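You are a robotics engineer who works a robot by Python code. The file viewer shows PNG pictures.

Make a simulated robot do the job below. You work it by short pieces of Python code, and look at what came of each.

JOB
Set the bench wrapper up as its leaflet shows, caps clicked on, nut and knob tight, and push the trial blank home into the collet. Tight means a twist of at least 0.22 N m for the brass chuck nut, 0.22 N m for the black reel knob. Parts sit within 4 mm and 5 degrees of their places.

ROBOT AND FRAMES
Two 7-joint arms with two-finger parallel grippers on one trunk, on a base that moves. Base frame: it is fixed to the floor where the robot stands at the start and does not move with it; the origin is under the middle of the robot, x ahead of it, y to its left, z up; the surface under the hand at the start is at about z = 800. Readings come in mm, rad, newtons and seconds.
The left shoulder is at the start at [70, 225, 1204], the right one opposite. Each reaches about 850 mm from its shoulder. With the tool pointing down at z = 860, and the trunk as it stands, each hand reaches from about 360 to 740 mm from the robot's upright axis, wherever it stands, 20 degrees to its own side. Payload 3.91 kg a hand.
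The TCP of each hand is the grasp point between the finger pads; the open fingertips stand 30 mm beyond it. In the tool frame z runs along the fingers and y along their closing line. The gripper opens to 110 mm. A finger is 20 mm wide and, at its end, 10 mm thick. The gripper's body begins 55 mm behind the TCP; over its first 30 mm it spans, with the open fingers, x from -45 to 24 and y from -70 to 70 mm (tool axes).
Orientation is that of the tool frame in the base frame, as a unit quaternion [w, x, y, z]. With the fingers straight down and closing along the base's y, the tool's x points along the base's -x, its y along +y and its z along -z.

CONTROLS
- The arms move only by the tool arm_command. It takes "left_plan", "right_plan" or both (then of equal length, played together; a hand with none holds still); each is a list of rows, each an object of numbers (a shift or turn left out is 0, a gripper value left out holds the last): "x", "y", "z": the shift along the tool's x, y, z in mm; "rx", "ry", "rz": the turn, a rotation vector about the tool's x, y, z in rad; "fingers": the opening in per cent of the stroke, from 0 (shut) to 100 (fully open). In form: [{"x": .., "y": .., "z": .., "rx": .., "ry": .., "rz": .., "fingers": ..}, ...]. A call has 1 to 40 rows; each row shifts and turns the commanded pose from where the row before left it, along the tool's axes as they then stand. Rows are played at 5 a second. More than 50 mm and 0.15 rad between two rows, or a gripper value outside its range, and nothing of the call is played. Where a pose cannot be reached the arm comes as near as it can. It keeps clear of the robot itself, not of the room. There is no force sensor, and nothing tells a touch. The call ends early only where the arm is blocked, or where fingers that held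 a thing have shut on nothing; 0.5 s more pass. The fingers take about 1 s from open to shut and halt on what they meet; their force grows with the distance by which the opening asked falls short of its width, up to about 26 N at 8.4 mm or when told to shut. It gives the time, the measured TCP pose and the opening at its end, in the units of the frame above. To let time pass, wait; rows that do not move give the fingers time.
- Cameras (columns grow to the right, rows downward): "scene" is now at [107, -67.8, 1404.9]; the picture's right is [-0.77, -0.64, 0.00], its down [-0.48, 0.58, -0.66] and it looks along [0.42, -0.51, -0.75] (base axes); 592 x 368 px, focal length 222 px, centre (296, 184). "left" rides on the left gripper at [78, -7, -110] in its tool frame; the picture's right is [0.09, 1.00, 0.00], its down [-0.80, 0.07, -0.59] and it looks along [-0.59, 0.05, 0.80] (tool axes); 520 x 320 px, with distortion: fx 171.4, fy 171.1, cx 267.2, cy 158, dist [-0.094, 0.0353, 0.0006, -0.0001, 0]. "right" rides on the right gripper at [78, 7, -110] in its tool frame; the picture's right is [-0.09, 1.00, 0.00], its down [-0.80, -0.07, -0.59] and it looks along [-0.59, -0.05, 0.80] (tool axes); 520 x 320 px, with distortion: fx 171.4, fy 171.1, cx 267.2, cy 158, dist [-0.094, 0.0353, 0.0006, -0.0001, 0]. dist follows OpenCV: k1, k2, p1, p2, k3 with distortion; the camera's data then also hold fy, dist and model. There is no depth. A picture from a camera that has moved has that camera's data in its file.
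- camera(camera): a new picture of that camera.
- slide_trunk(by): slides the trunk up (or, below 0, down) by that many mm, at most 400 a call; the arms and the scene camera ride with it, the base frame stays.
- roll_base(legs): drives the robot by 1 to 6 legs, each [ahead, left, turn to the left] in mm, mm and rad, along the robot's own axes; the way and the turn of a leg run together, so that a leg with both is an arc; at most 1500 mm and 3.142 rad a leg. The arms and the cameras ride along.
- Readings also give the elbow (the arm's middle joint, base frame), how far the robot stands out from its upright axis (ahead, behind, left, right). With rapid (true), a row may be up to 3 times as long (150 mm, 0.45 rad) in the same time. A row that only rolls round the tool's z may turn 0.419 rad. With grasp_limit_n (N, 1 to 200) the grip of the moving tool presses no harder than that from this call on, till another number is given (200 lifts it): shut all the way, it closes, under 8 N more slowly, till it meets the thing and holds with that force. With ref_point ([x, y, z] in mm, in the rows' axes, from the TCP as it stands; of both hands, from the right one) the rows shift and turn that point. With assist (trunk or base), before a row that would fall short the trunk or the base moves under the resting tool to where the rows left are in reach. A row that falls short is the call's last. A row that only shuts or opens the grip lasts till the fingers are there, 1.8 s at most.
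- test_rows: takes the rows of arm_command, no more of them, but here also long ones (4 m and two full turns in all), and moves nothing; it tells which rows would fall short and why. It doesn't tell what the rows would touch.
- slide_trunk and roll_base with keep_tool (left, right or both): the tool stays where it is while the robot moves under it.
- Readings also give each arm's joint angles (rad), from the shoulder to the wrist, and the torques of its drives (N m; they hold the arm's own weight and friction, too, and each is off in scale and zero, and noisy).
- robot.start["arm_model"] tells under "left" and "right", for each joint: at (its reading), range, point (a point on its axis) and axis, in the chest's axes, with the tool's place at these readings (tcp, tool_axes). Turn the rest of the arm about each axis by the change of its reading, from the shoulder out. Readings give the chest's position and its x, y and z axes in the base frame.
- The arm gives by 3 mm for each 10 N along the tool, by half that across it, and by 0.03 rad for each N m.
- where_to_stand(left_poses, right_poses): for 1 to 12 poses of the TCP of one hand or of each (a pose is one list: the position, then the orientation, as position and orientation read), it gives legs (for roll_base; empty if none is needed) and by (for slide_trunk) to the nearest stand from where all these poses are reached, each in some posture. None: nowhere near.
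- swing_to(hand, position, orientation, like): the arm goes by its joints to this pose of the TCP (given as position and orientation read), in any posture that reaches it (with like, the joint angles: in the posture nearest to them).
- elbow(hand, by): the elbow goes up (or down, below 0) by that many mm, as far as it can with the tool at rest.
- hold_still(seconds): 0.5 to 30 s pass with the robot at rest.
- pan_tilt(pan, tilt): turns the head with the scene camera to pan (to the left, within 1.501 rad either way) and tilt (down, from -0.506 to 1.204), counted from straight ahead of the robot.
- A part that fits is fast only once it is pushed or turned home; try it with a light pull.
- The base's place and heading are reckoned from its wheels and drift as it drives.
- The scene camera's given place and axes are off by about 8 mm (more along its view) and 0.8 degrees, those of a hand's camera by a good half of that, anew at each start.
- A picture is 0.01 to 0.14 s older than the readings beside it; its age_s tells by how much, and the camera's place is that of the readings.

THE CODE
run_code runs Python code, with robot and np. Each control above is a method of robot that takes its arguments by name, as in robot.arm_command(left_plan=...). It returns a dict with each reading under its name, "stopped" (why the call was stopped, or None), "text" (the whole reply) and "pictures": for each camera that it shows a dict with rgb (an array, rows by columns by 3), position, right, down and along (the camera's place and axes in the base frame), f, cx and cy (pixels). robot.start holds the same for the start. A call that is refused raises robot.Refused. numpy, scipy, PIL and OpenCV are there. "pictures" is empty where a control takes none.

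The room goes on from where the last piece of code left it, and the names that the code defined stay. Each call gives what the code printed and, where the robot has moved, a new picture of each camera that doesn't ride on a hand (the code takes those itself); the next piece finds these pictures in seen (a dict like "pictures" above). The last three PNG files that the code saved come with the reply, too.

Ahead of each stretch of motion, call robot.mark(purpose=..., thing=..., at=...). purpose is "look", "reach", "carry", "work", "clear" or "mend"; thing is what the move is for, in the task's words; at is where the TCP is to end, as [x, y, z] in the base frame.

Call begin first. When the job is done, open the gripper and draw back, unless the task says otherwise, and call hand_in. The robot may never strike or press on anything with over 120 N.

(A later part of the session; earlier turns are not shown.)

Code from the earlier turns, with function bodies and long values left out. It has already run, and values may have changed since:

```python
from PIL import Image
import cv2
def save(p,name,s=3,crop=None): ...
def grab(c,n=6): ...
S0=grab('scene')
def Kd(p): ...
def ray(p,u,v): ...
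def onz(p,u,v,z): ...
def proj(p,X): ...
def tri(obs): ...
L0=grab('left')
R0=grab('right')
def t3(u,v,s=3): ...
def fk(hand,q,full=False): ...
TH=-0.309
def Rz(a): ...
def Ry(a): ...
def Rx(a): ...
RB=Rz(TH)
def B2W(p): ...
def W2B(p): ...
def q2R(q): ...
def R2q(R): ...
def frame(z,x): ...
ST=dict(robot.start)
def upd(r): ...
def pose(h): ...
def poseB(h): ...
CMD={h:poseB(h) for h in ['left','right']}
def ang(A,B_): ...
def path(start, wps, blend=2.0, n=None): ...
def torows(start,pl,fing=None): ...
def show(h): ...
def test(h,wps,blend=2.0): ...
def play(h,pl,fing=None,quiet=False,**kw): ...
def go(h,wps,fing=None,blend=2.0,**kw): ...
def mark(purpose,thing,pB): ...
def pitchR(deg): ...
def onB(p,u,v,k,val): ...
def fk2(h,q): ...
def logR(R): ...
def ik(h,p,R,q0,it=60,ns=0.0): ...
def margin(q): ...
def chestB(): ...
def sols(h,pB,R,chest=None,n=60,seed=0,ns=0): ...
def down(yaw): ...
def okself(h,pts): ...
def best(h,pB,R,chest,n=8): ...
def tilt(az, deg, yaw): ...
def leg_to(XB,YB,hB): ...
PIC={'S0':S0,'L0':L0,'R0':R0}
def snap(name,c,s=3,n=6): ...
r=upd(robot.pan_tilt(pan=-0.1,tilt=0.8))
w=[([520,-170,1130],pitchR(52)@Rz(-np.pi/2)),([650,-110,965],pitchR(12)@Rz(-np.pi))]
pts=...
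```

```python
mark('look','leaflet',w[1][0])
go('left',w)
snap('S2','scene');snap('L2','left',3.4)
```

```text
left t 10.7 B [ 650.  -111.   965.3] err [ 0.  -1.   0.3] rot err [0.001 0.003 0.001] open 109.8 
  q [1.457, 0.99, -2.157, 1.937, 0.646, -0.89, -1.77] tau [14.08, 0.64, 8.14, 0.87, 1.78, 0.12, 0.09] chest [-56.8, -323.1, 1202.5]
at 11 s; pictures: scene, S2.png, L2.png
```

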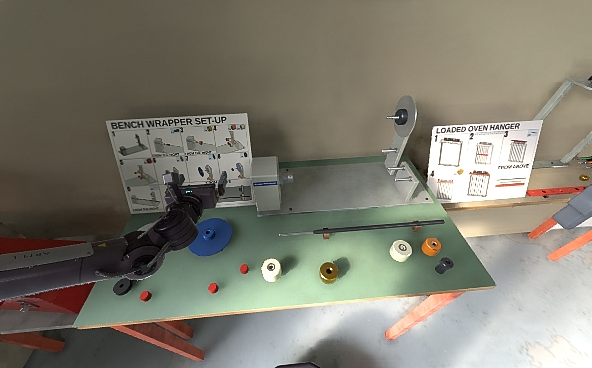

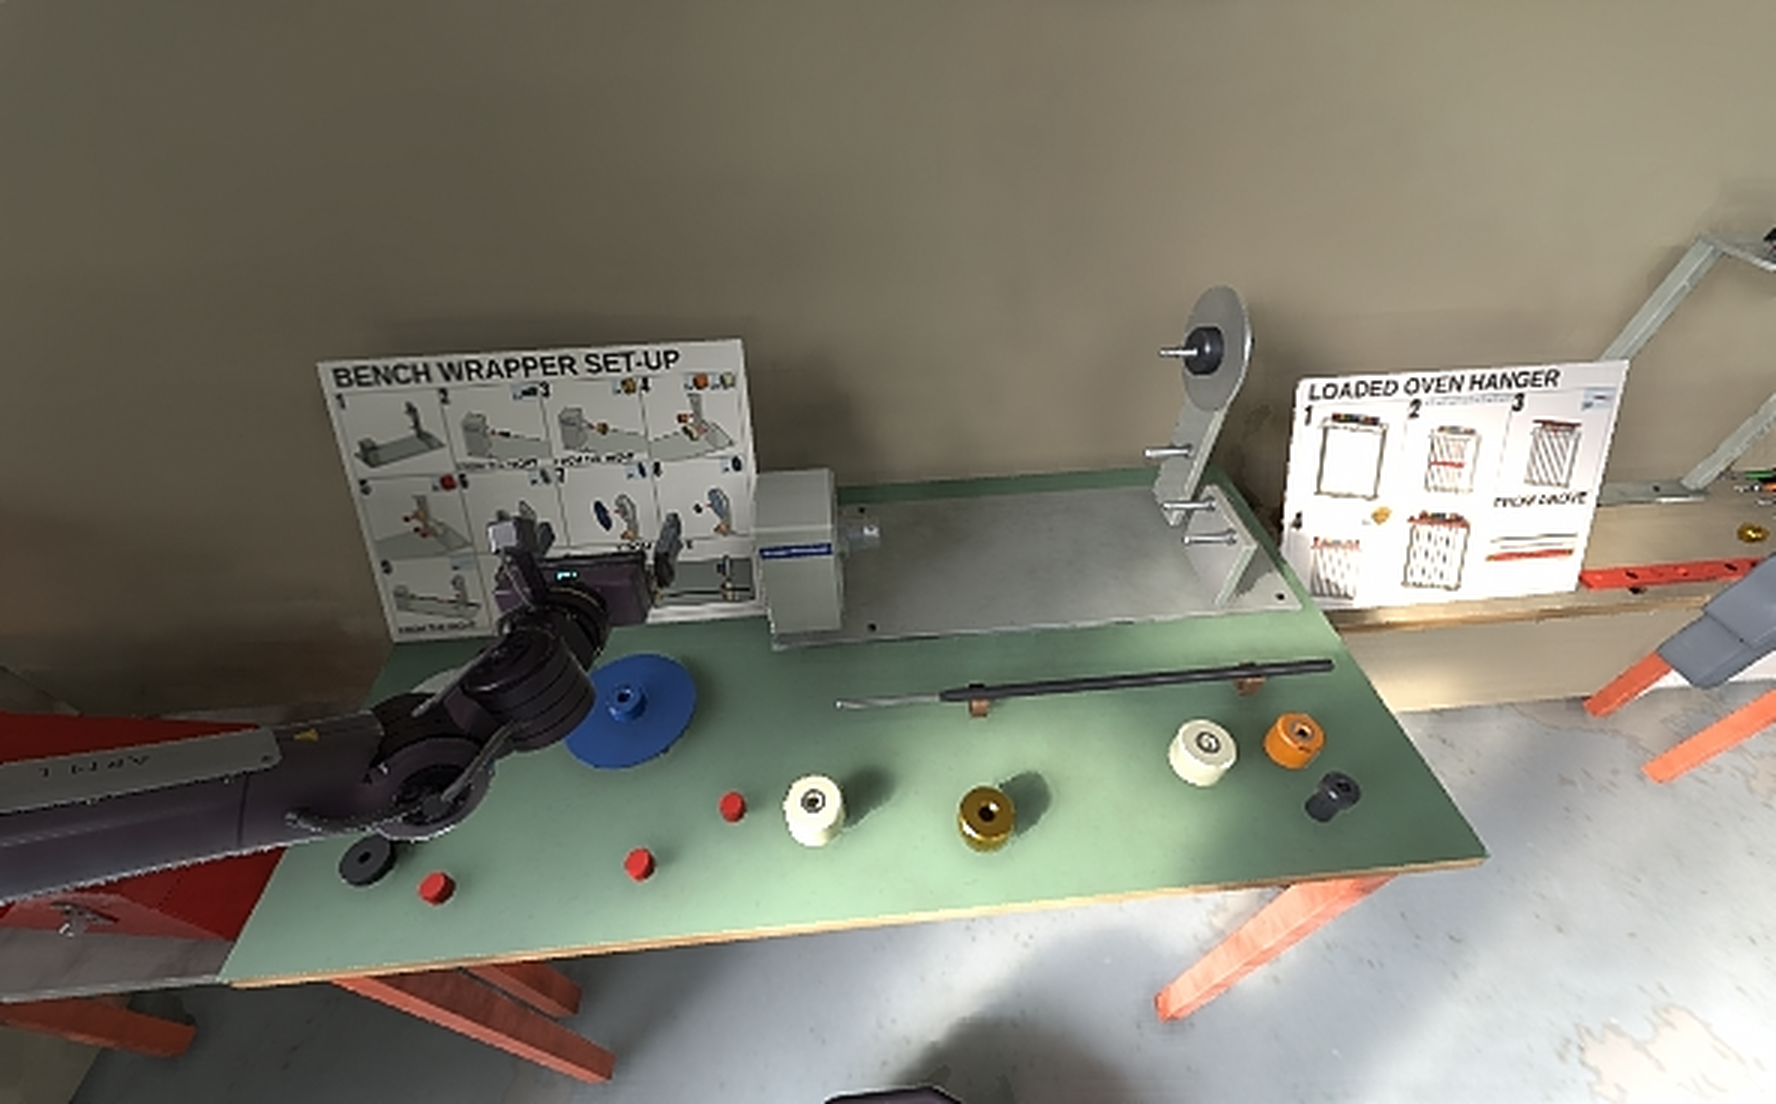

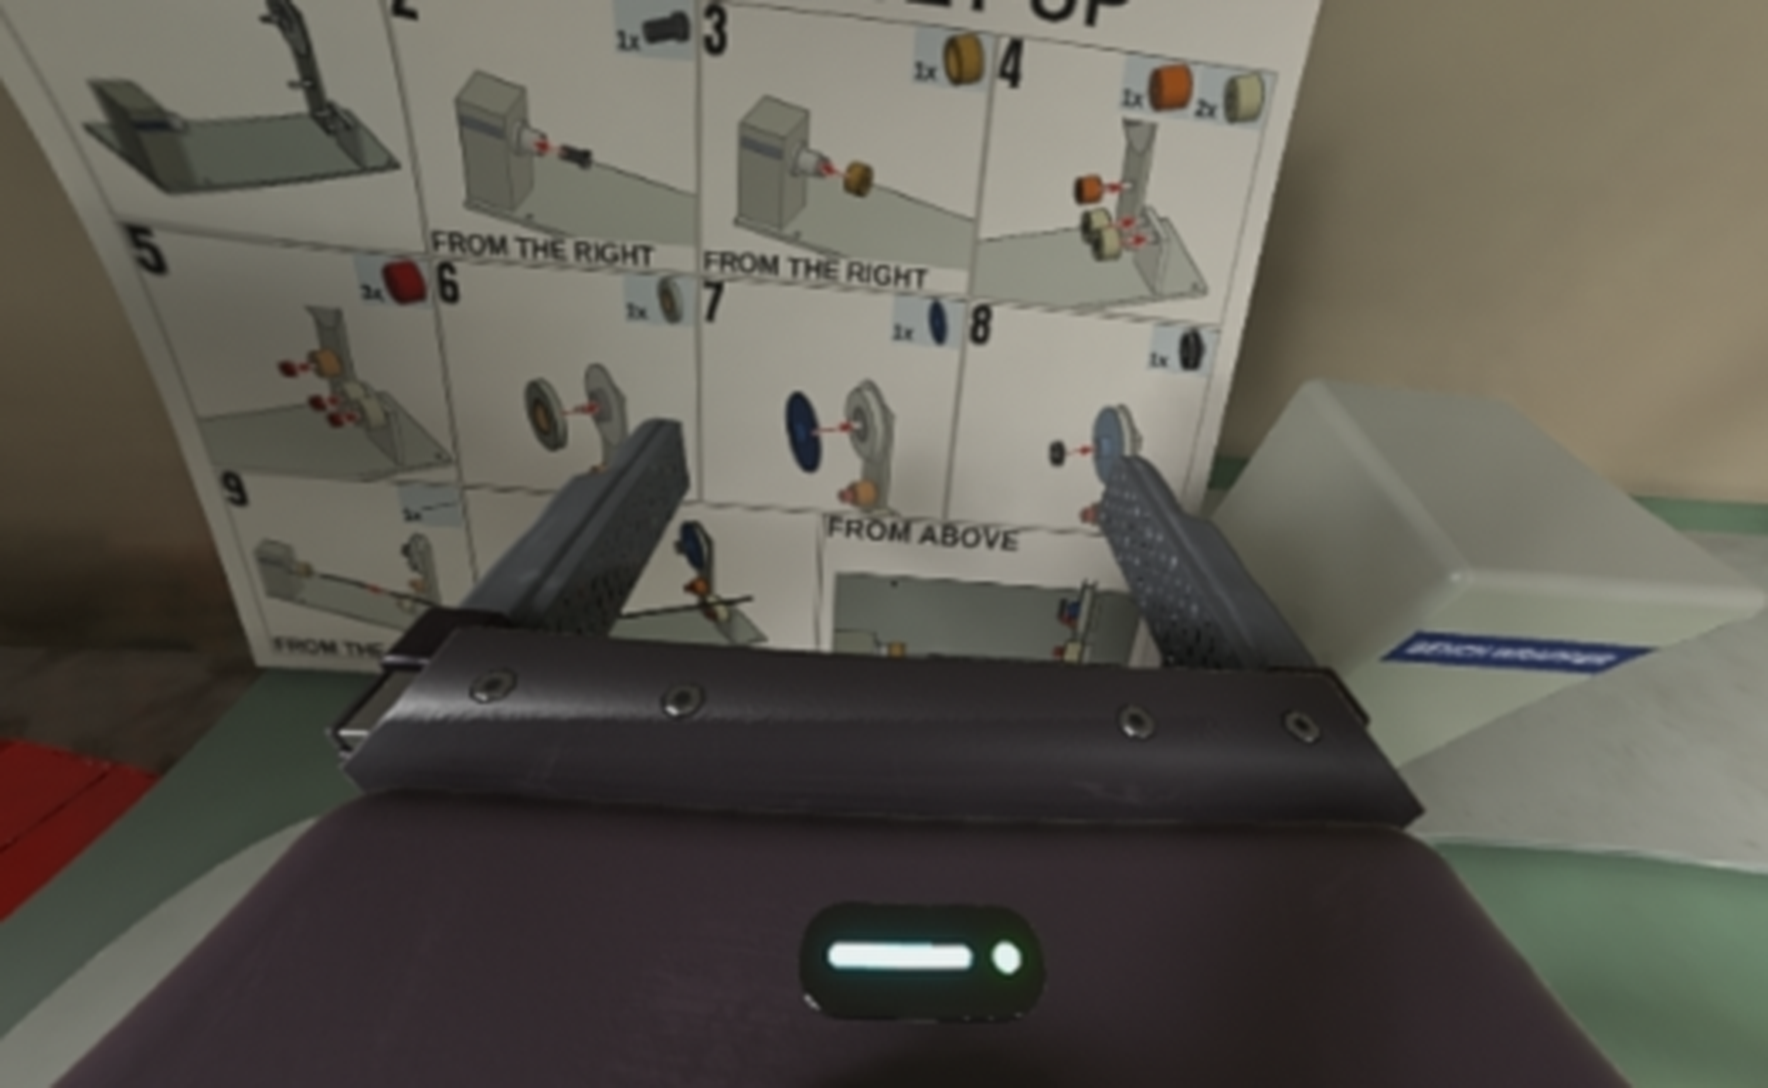

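```python
def crop(p,box,s=10,gain=1,gam=1):
    im=p['rgb'][box[1]:box[3],box[0]:box[2]].astype(float)/255
    im=(np.clip(im*gain,0,1)**gam*255).astype(np.uint8)
    return np.array(Image.fromarray(im).resize((im.shape[1]*s,im.shape[0]*s),Image.BICUBIC))
def sheet(ims,name,W=1700):
    x=y=hh=0;pl=[]
    for im in ims:
        if x+im.shape[1]>W and x>0: x=0;y+=hh+4;hh=0
        pl.append((x,y,im));x+=im.shape[1]+4;hh=max(hh,im.shape[0])
    out=np.zeros((y+hh,max(a+i.shape[1] for a,b,i in pl),3),np.uint8)
    for a,b,i in pl: out[b:b+i.shape[0],a:a+i.shape[1]]=i
    Image.fromarray(out).save(name)
sheet([crop(L2,b,10,1.5,0.6) for b in [(130,0,215,65),(210,5,295,70),(220,85,365,158),(185,148,230,192),(295,165,335,197),(70,140,140,185)]],'a.png',1720)
sheet([crop(S2,b,12) for b in [(245,150,305,220),(372,90,440,210)]],'b.png')
sheet([crop(R1,b,12,1,0.7) for b in [(255,90,320,140),(360,85,450,125),(425,110,520,160)]]+[crop(R0,(62,20,112,55),14,1,0.6),crop(S1,(105,215,240,305),8,1,0.7)],'c.png',1900)
```

```text
at 11 s; pictures: a.png, b.png, c.png
```

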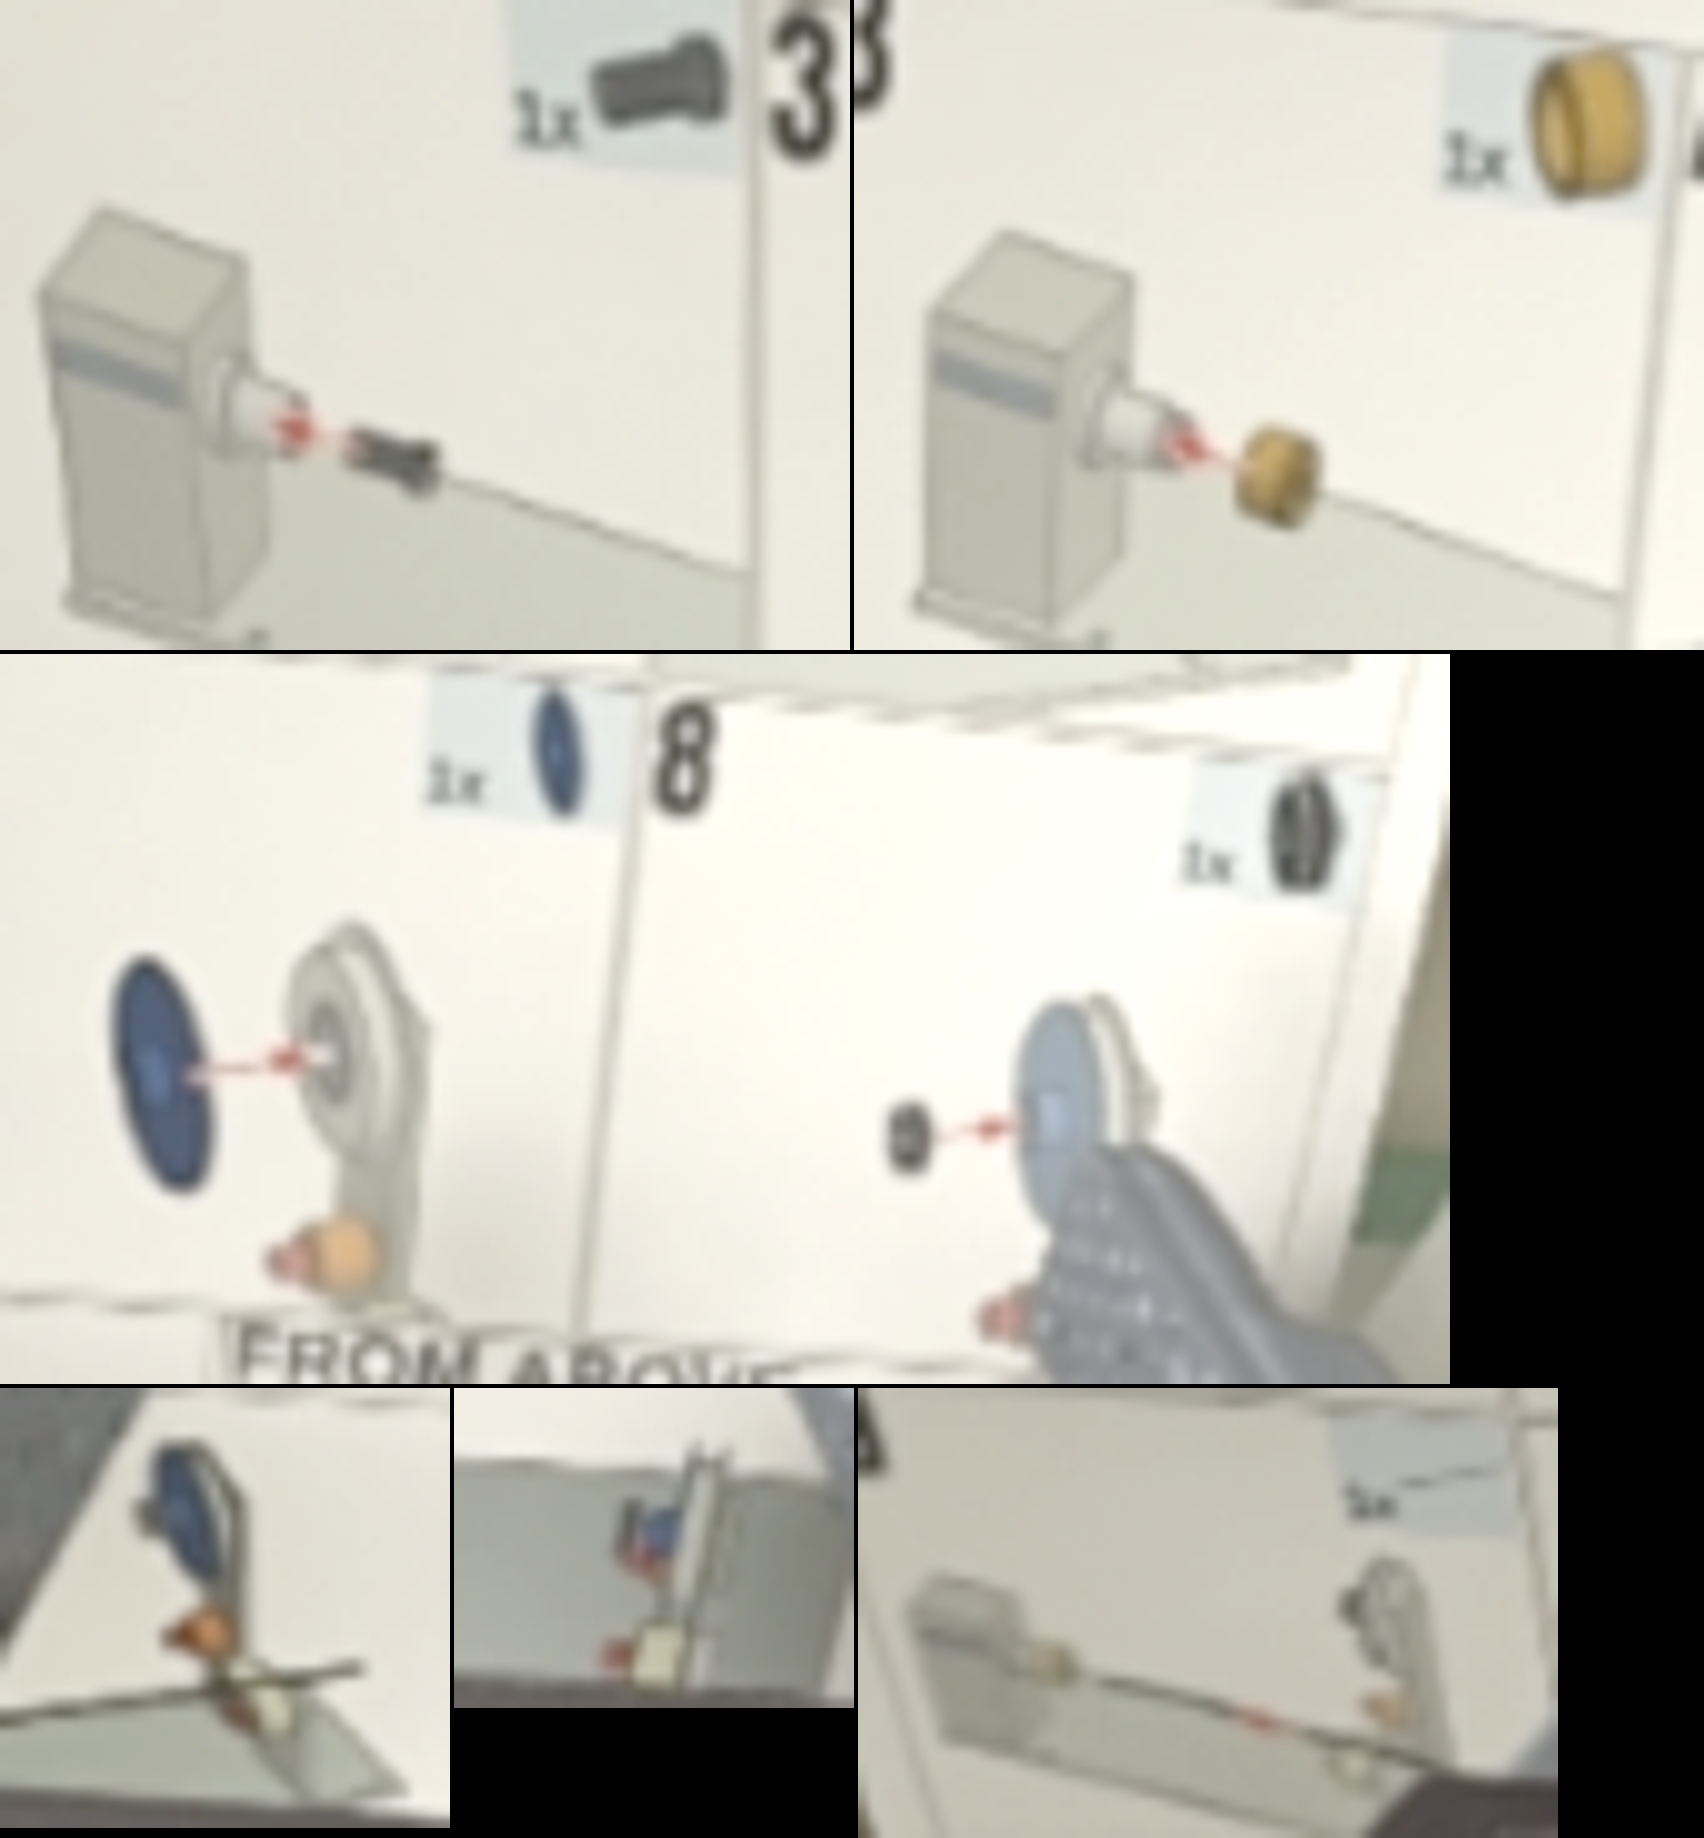

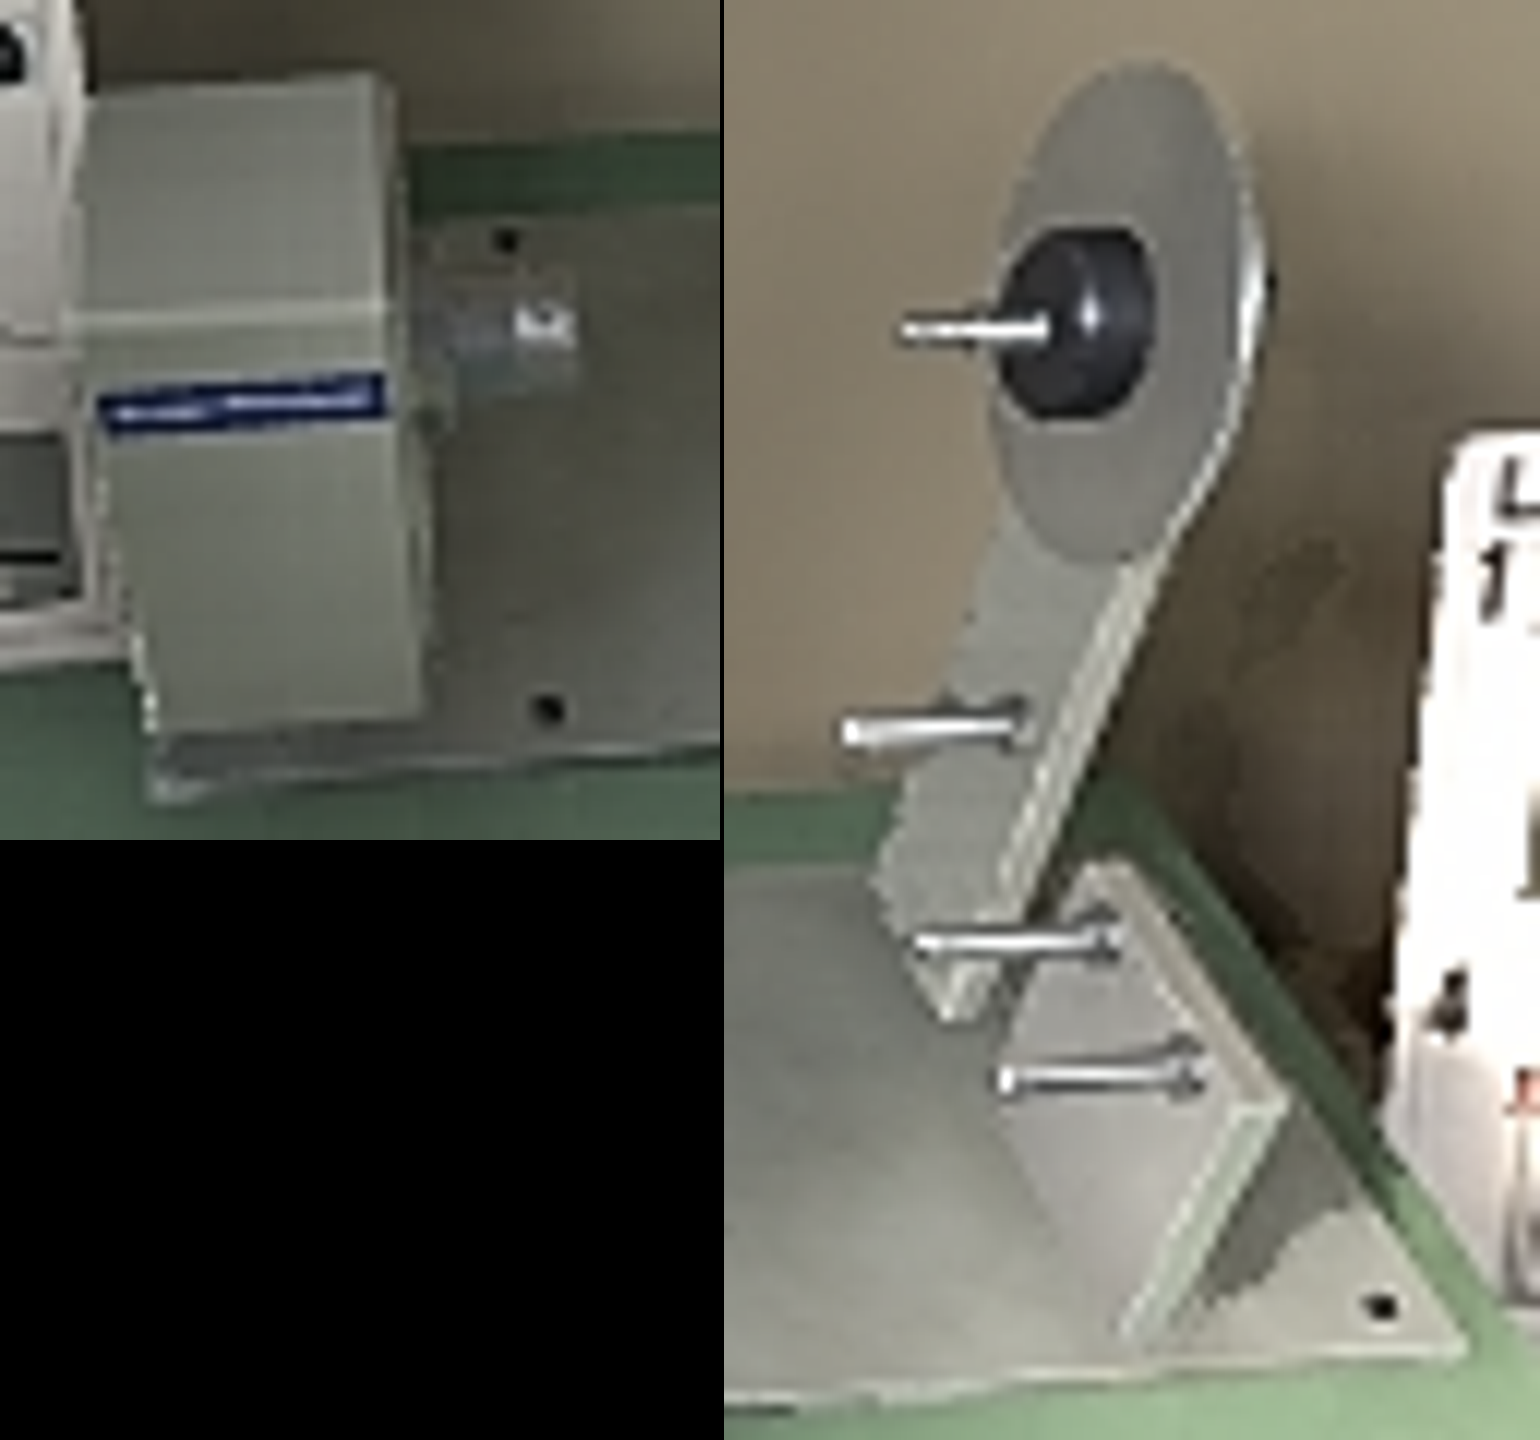

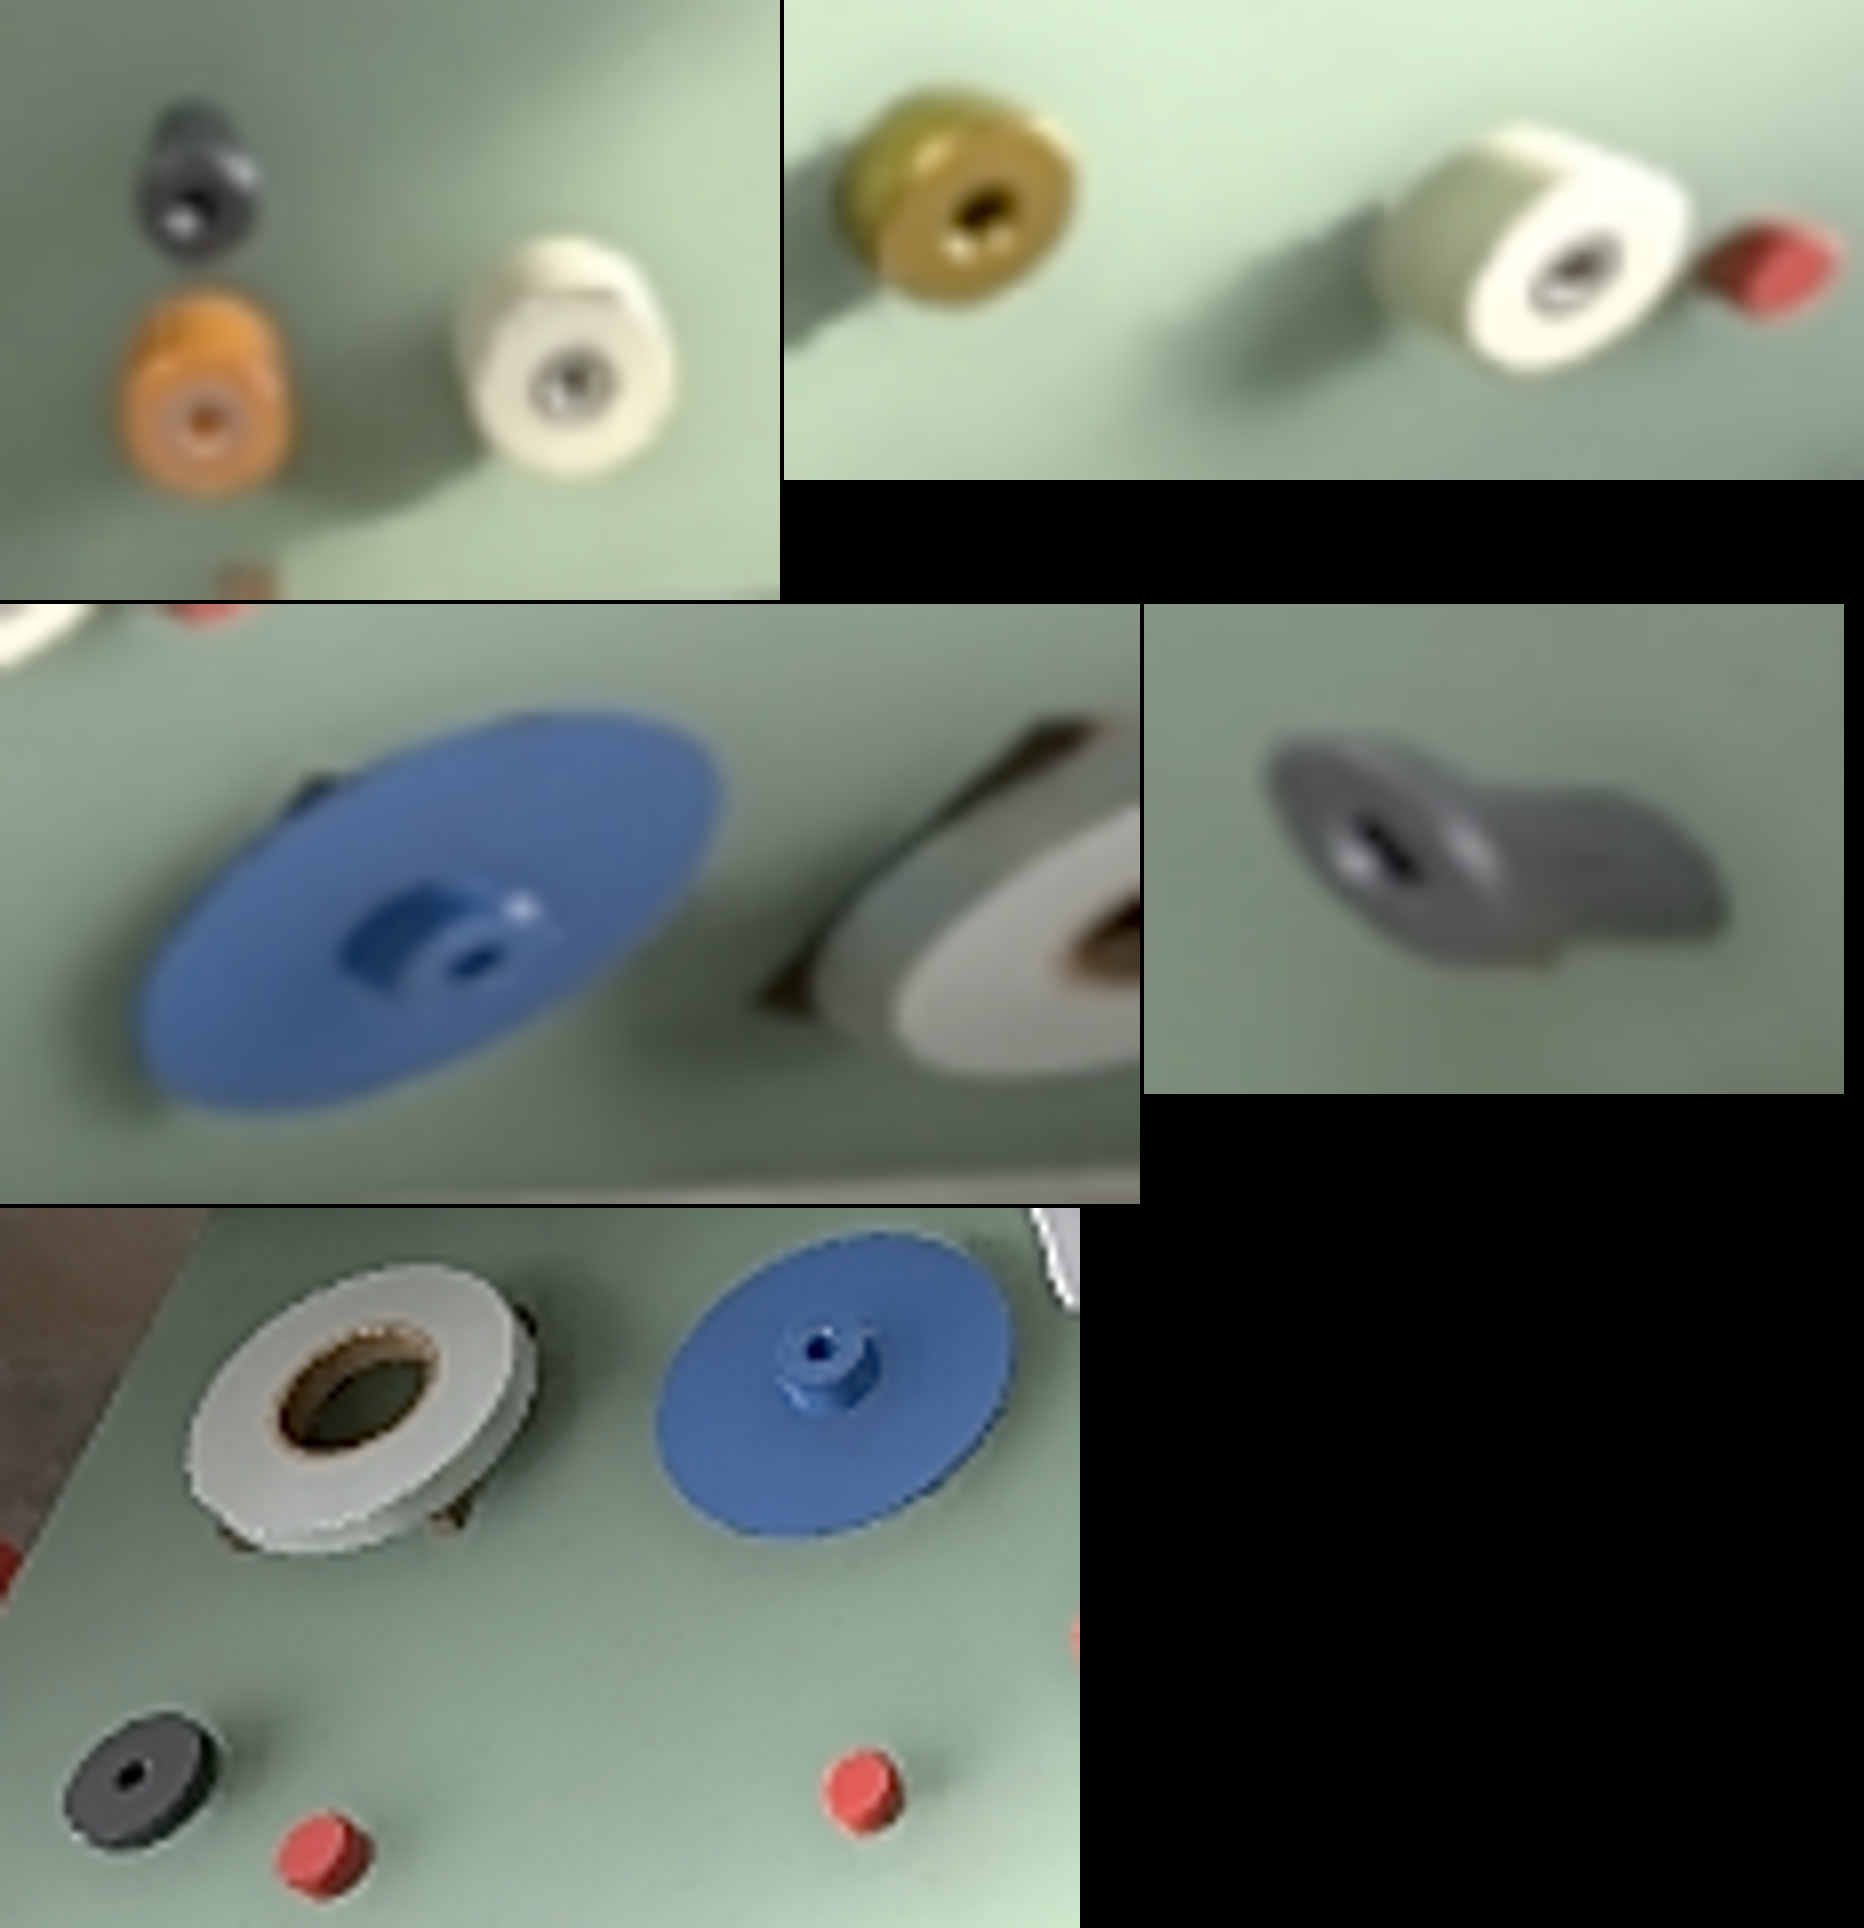

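```python
src=r'''
PV={};PM={};PS={}
def par(n,v,s,keep=False):
    v=np.atleast_1d(np.array(v,float))
    if not(keep and n in PV): PV[n]=v.copy()
    PM[n]=v.copy();PS[n]=np.broadcast_to(np.array(s,float),v.shape).copy()
def expR(v): return cv2.Rodrigues(np.array(v,float))[0]
def orth(M): U,_,V=np.linalg.svd(M);return U@V
def camrep(p): return W2B(p['position']),RB.T@orth(np.array([p['right'],p['down'],p['along']]).T)
class Trk(dict):
    def __init__(s,d): s.d=d;s.u=[]
    def __getitem__(s,k):
        if k not in s.u: s.u.append(k)
        return s.d[k]
def standT(P,s):
    d=P['stand'+s];c=np.array(STC[s],float);R=Rz(d[2]);return c+np.array([d[0],d[1],0])-R@c,R
def toolpose(P,n):
    p=PIC[n];t,R=p['tool'];d=P['n_'+n];a,A=standT(P,p['stand'])
    return a+A@(t+d[:3]),A@expR(d[3:])@R
def camintool(P,c):
    e=P['he_'+c];t0,R0_=HE[c];return t0+e[:3],R0_@expR(e[3:])
def campose(P,n):
    t,R=toolpose(P,n);a,A=camintool(P,PIC[n]['cam']);return t+R@a,R@A
def pix(P,p,Y):
    x=Y[:,0]/Y[:,2];y=Y[:,1]/Y[:,2];k=p.get('dist',np.zeros(5));r2=x*x+y*y;g=1+k[0]*r2+k[1]*r2*r2;c=P['in_'+p['cam']]
    xd=x*g+2*k[2]*x*y+k[3]*(r2+2*x*x);yd=y*g+k[2]*(r2+2*y*y)+2*k[3]*x*y
    return np.c_[p['f']*(1+c[2])*xd+p['cx']+c[0],p.get('fy',p['f'])*(1+c[2])*yd+p['cy']+c[1]]
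def prj(P,n,X):
    t,R=campose(P,n);return pix(P,PIC[n],(np.atleast_2d(X)-t)@R)
def rayB(n,u,v):
    p=PIC[n];K,d=Kd(p);c=PV['in_'+p['cam']];K=K.copy();K[0,2]+=c[0];K[1,2]+=c[1];K[0,0]*=1+c[2];K[1,1]*=1+c[2]
    x=cv2.undistortPointsIter(np.array([[[u,v]]],float),K,d,None,None,(3,100,1e-9))[0,0];t,R=campose(PV,n);r=R@np.r_[x,1];return t,r/np.linalg.norm(r)
def hit(n,u,v,k,val): o,r=rayB(n,u,v);return o+r*(val-o[k])/r[k]
def triB(obs):
    A=np.zeros((3,3));b=np.zeros(3);rs=[]
    for n,u,v in obs:
        o,r=rayB(n,u,v);M=np.eye(3)-np.outer(r,r);A+=M;b+=M@o;rs.append((o,M))
    X=np.linalg.solve(A,b); return X,[round(float(np.linalg.norm(M@(X-o))),1) for o,M in rs]
def reg(n,stand):
    p=PIC[n];c=p['cam'];t,R=camrep(p);t0,R0_=HE[c];Rt=R@R0_.T;tt=t-Rt@t0;p['tool_cam']=(tt,Rt)
    if c!='scene':
        t2=W2B(p['st'][c+'_position']);R2=RB.T@q2R(p['st'][c+'_orientation']);p['tool_read']=(t2,R2)
        tt=(tt+t2)/2;Rt=orth(Rt*2+R2)
    p['tool']=(tt,Rt);p['stand']=stand;par('n_'+n,np.zeros(6),[.7]*3+[.0015]*3)
    p['f32']=p['rgb'].astype(np.float32)
BL={}
def solve(it=4,verbose=True,only=None):
    global COV,IDX
    names=[k for k in PV if only is None or k in only];IDX={};o=0
    for k in names: IDX[k]=np.arange(o,o+len(PV[k]));o+=len(PV[k])
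    for _ in range(it):
        H=np.zeros((o,o));g=np.zeros(o);tot=[]
        for k in names: i=IDX[k];H[i,i]+=1/PS[k]**2;g[i]+=(PV[k]-PM[k])/PS[k]**2
        for key,(f,sig,c) in BL.items():
            T=Trk(PV);r=f(T);us=[k for k in T.u if k in IDX]
            if not us: continue
            J=[];ii=[]
            for k in us:
                v=PV[k]
                for j in range(len(v)):
                    if PS[k][j]<1e-5: continue
                    e=1e-5;v[j]+=e;J.append((f(PV)-r)/e);v[j]-=e;ii.append(IDX[k][j])
            if not J: continue
            J=np.array(J).T;w=1/(1+(r/c)**2)/sig**2;ii=np.array(ii)
            H[np.ix_(ii,ii)]+=J.T@(J*w[:,None]);g[ii]+=J.T@(w*r);tot.append(r)
        D=1/np.sqrt(np.diag(H));COV=np.linalg.inv(H*D*D[:,None])*D*D[:,None];d=-COV@g
        for k in names: PV[k]+=d[IDX[k]]
    tot=np.concatenate(tot)
    if verbose: print('n',len(tot),'median |r|',np.median(np.abs(tot)).round(3),'rms',tot.std().round(3))
def sd(k): return np.sqrt(np.diag(COV)[IDX[k]]) if k in IDX else None
def pr(*ks):
    for k in ks: print(k,np.array2string(PV[k],precision=4 if k[:2] in('he','n_','st','in','ma') else 2),'+-',np.array2string(sd(k),precision=4 if k[:2] in('he','n_','st','in','ma') else 2) if k in IDX else '')
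'''
exec(src)
HE={'scene':(np.zeros(3),np.eye(3))}
for c,ns,y in [('left',['L0','L1','L2'],-7),('right',['R0','R1'],7)]:
    Rs=[(RB.T@q2R(PIC[n]['st'][c+'_orientation'])).T@camrep(PIC[n])[1] for n in ns]
    HE[c]=(np.array([78.,y,-110]),orth(sum(Rs)));print([logR(HE[c][1].T@R).round(4) for R in Rs])
    par('he_'+c,np.zeros(6),[3]*3+[.006]*3)
par('he_scene',np.zeros(6),[6,6,10]+[.012]*3)
for c in HE: par('in_'+c,[-.25,-.25,0],[.4,.4,.002])
STC={'0':[0,0,0],'A':[40,-330,0]}
par('standA',[0,0,0],1e-6);par('stand0',[0,0,0],[8,8,.02])
for n in PIC: reg(n,'0' if n[1]=='0' else 'A')
nm={id(PIC[n]):n for n in PIC}
OBS={k:[(nm[id(p)],u,v) for p,u,v in o] for k,o in pts.items()}
for k,o in {'corner':[('S1',219,977),('L1',1327,295)],'knob':[('S1',364,858),('L1',1217,369)],'white1':[('S1',811,801),('S2',812,801),('L1',853,338),('R1',1279,322)],
'nut':[('S1',985,812),('S2',987,812),('L1',690,298),('R1',1130,308)],'white2':[('S1',1206,741),('S2',1208,741),('L1',458,327),('R1',908,365)],
'orange':[('S1',1300,731),('S2',1302,731),('L1',363,325),('R1',816,374)],'collet':[('S1',1343,785),('S2',1344,785),('L1',324,260),('R1',814,321)],
'flange':[('S1',622,698),('S2',623,698),('R1',1394,419)],'rodtip':[('S1',837,705),('S2',838,705),('L1',816,424),('R1',1214,410)],'rodend':[('S1',1331,664),('S2',1333,664),('L1',322,386),('R1',756,437)],
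'hole1':[('S1',871,627),('S2',872,627),('L1',768,491)],'hole2':[('S1',1279,596),('S2',1280,596),('L1',367,461),('R1',759,502)],
'pin1':[('S1',1183,540),('S2',1184,540)],'pin2':[('S1',1162,506),('S2',1163,506)],'pin3':[('S1',1144,453),('S2',1145,453)],'spindle':[('S2',879,533)],
'cornerR':[('S1',1487,855),('S2',1489,855),('L1',172,162),('R1',678,264)],'stud':[('S1',1158,352),('S2',1160,352),('R0',320,652)],
'leaf_bl':[('S0',431,678),('S1',393,643),('S2',394,643),('L2',256/3.4*3,667/3.4*3),('L0',757,548)],
'hs_tfl':[('S0',798,426),('L0',294,514),('S2',753,531),('L2',1460/3.4*3,577/3.4*3)]}.items(): OBS.setdefault(k,[]).extend(o)
for k in ['cap1','cap2','cap3']: OBS.pop(k)
for k,o in OBS.items():
    o=[(n,*t3(u,v)) for n,u,v in o];par('p_'+k,triB(o)[0],100)
    for n,u,v in o: BL[(n,'p_'+k)]=((lambda P,n=n,k=k,uv=np.array([u,v]):prj(P,n,P['p_'+k])[0]-uv),0.5,1.0)
solve(8);pr(*[k for k in PV if k[:2]!='n_'])
```

```text
[array([-0.001,  0.001, -0.   ]), array([ 0.   , -0.001, -0.   ]), array([ 0.001, -0.   ,  0.001])]
[array([-0.   , -0.001,  0.   ]), array([ 0.   ,  0.001, -0.   ])]
Traceback (most recent call last):
  File "code14", line 87, in <module>
    OBS={k:[(nm[id(p)],u,v) for p,u,v in o] for k,o in pts.items()}
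                                                       ^^^^^^^^^
AttributeError: 'numpy.ndarray' object has no attribute 'items'. Did you mean: 'item'?
at 11 s; pictures: none, as the robot has not moved
```

```python
OBS={'corner':[('S0',497,997),('L0',876,318),('R0',1280,302)],
'knob':[('S0',573,834),('L0',763,366),('R0',1172,361)],
'white1':[('S0',939,620),('L0',323,218),('R0',815,283)],
'nut':[('S0',1061,576),('L0',35,68),('R0',651,220)],
'white2':[('S0',1168,477),('R0',402,223)],'orange':[('S0',1216,451),('R0',289,202)],'collet':[('S0',1259,469),('R0',234,111)],
'flange':[('S0',724,618),('R0',956,434)],'rodtip':[('S0',907,554),('L0',311,313),('R0',770,371)],'rodend':[('S0',1211,407),('R0',235,268)],
'hole1':[('S0',887,497),('L0',297,385),('R0',717,441)],'hole2':[('S0',1151,380),('R0',289,363)],
'pin1':[('S0',1090,349),('R0',366,443)],'pin2':[('S0',1064,335),('R0',381,484)],'pin3':[('S0',1030,299),('R0',389,547)],'spindle':[('S0',881,410),('L0',180,470),('R0',686,531)]}
for k,o in {'corner':[('S1',219,977),('L1',1327,295)],'knob':[('S1',364,858),('L1',1217,369)],'white1':[('S1',811,801),('S2',812,801),('L1',853,338),('R1',1279,322)],
'nut':[('S1',985,812),('S2',987,812),('L1',690,298),('R1',1130,308)],'white2':[('S1',1206,741),('S2',1208,741),('L1',458,327),('R1',908,365)],
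'orange':[('S1',1300,731),('S2',1302,731),('L1',363,325),('R1',816,374)],'collet':[('S1',1343,785),('S2',1344,785),('L1',324,260),('R1',814,321)],
'flange':[('S1',622,698),('S2',623,698),('R1',1394,419)],'rodtip':[('S1',837,705),('S2',838,705),('L1',816,424),('R1',1214,410)],'rodend':[('S1',1331,664),('S2',1333,664),('L1',322,386),('R1',756,437)],
'hole1':[('S1',871,627),('S2',872,627),('L1',768,491)],'hole2':[('S1',1279,596),('S2',1280,596),('L1',367,461),('R1',759,502)],
'pin1':[('S1',1183,540),('S2',1184,540)],'pin2':[('S1',1162,506),('S2',1163,506)],'pin3':[('S1',1144,453),('S2',1145,453)],'spindle':[('S2',879,533)],
'cornerR':[('S1',1487,855),('S2',1489,855),('L1',172,162),('R1',678,264)],'stud':[('S1',1158,352),('S2',1160,352),('R0',320,652)],
'leaf_bl':[('S0',431,678),('S1',393,643),('S2',394,643),('L2',256/3.4*3,667/3.4*3),('L0',757,548)],
'hs_tfl':[('S0',798,426),('L0',294,514),('S2',753,531),('L2',1460/3.4*3,577/3.4*3)]}.items(): OBS.setdefault(k,[]).extend(o)
def addpt(k,n,u,v,sig=0.5): BL[(n,'p_'+k)]=((lambda P,n=n,k=k,uv=np.array([u,v]):prj(P,n,P['p_'+k])[0]-uv),sig,2*sig)
for k,o in OBS.items():
    o=[(n,*t3(u,v)) for n,u,v in o];par('p_'+k,triB(o)[0],100)
    for n,u,v in o: addpt(k,n,u,v)
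solve(8);pr(*[k for k in PV if k[:2]!='n_'])
```

```text
n 208 median |r| 0.114 rms 0.216
he_left [0.6963 1.5817 2.8566 0.0017 0.0096 0.0002] +- [1.7576 1.6915 1.8307 0.0036 0.0026 0.0029]
he_right [-0.2755  0.4948 -2.4054 -0.0029 -0.0042  0.0025] +- [2.155  2.2294 1.931  0.0037 0.0026 0.003 ]
he_scene [ 4.8038  4.7527  3.1599  0.0096 -0.0119  0.0068] +- [2.355  2.3093 2.48   0.0036 0.0026 0.003 ]
in_scene [-0.3105 -0.2022  0.0002] +- [0.3679 0.3865 0.0019]
in_left [-0.3311 -0.1401  0.0004] +- [0.363  0.3714 0.0018]
in_right [-0.282  -0.3303 -0.0005] +- [0.3723 0.3738 0.0019]
standA [0. 0. 0.] +- [0. 0. 0.]
stand0 [ 2.3718  7.0527 -0.0075] +- [1.573  1.8804 0.0018]
p_corner [358.33 179.22 802.28] +- [2.16 2.59 3.83]
p_knob [436.88  93.38 821.27] +- [2.17 2.14 3.55]
p_white1 [ 438.39 -289.54  839.33] +- [1.75 1.22 2.82]
p_nut [ 416.3  -438.68  832.36] +- [1.75 1.45 2.88]
p_white2 [ 456.81 -651.72  840.47] +- [2.16 2.13 3.39]
p_orange [ 458.72 -742.38  839.92] +- [2.3  2.55 3.54]
p_collet [ 398.29 -739.81  855.71] +- [2.08 2.47 3.37]
p_flange [ 564.85 -104.07  835.02] +- [2.45 1.66 3.36]
p_rodtip [ 534.35 -314.46  835.56] +- [2.06 1.22 2.88]
p_rodend [ 527.07 -812.16  839.29] +- [2.73 3.03 3.82]
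p_hole1 [ 641.97 -356.94  815.06] +- [2.78 1.45 3.37]
p_hole2 [ 635.33 -824.74  817.32] +- [3.4  3.33 4.18]
p_pin1 [ 651.79 -690.06  906.52] +- [5.1  4.52 5.51]
p_pin2 [ 700.65 -686.04  909.96] +- [5.95 4.78 5.86]
p_pin3 [ 779.8  -691.2   923.54] +- [6.96 4.94 5.76]
p_spindle [ 675.25 -369.44  929.07] +- [2.89 1.71 2.88]
p_cornerR [ 347.21 -863.05  806.35] +- [2.3  3.32 4.26]
p_stud [ 789.23 -677.35 1047.94] +- [10.54  6.92  6.31]
p_leaf_bl [680.93 174.59 810.48] +- [2.23 2.71 3.43]
p_hs_tfl [ 645.97 -249.47  970.14] +- [2.11 1.67 2.25]
at 11 s; pictures: none, as the robot has not moved
```

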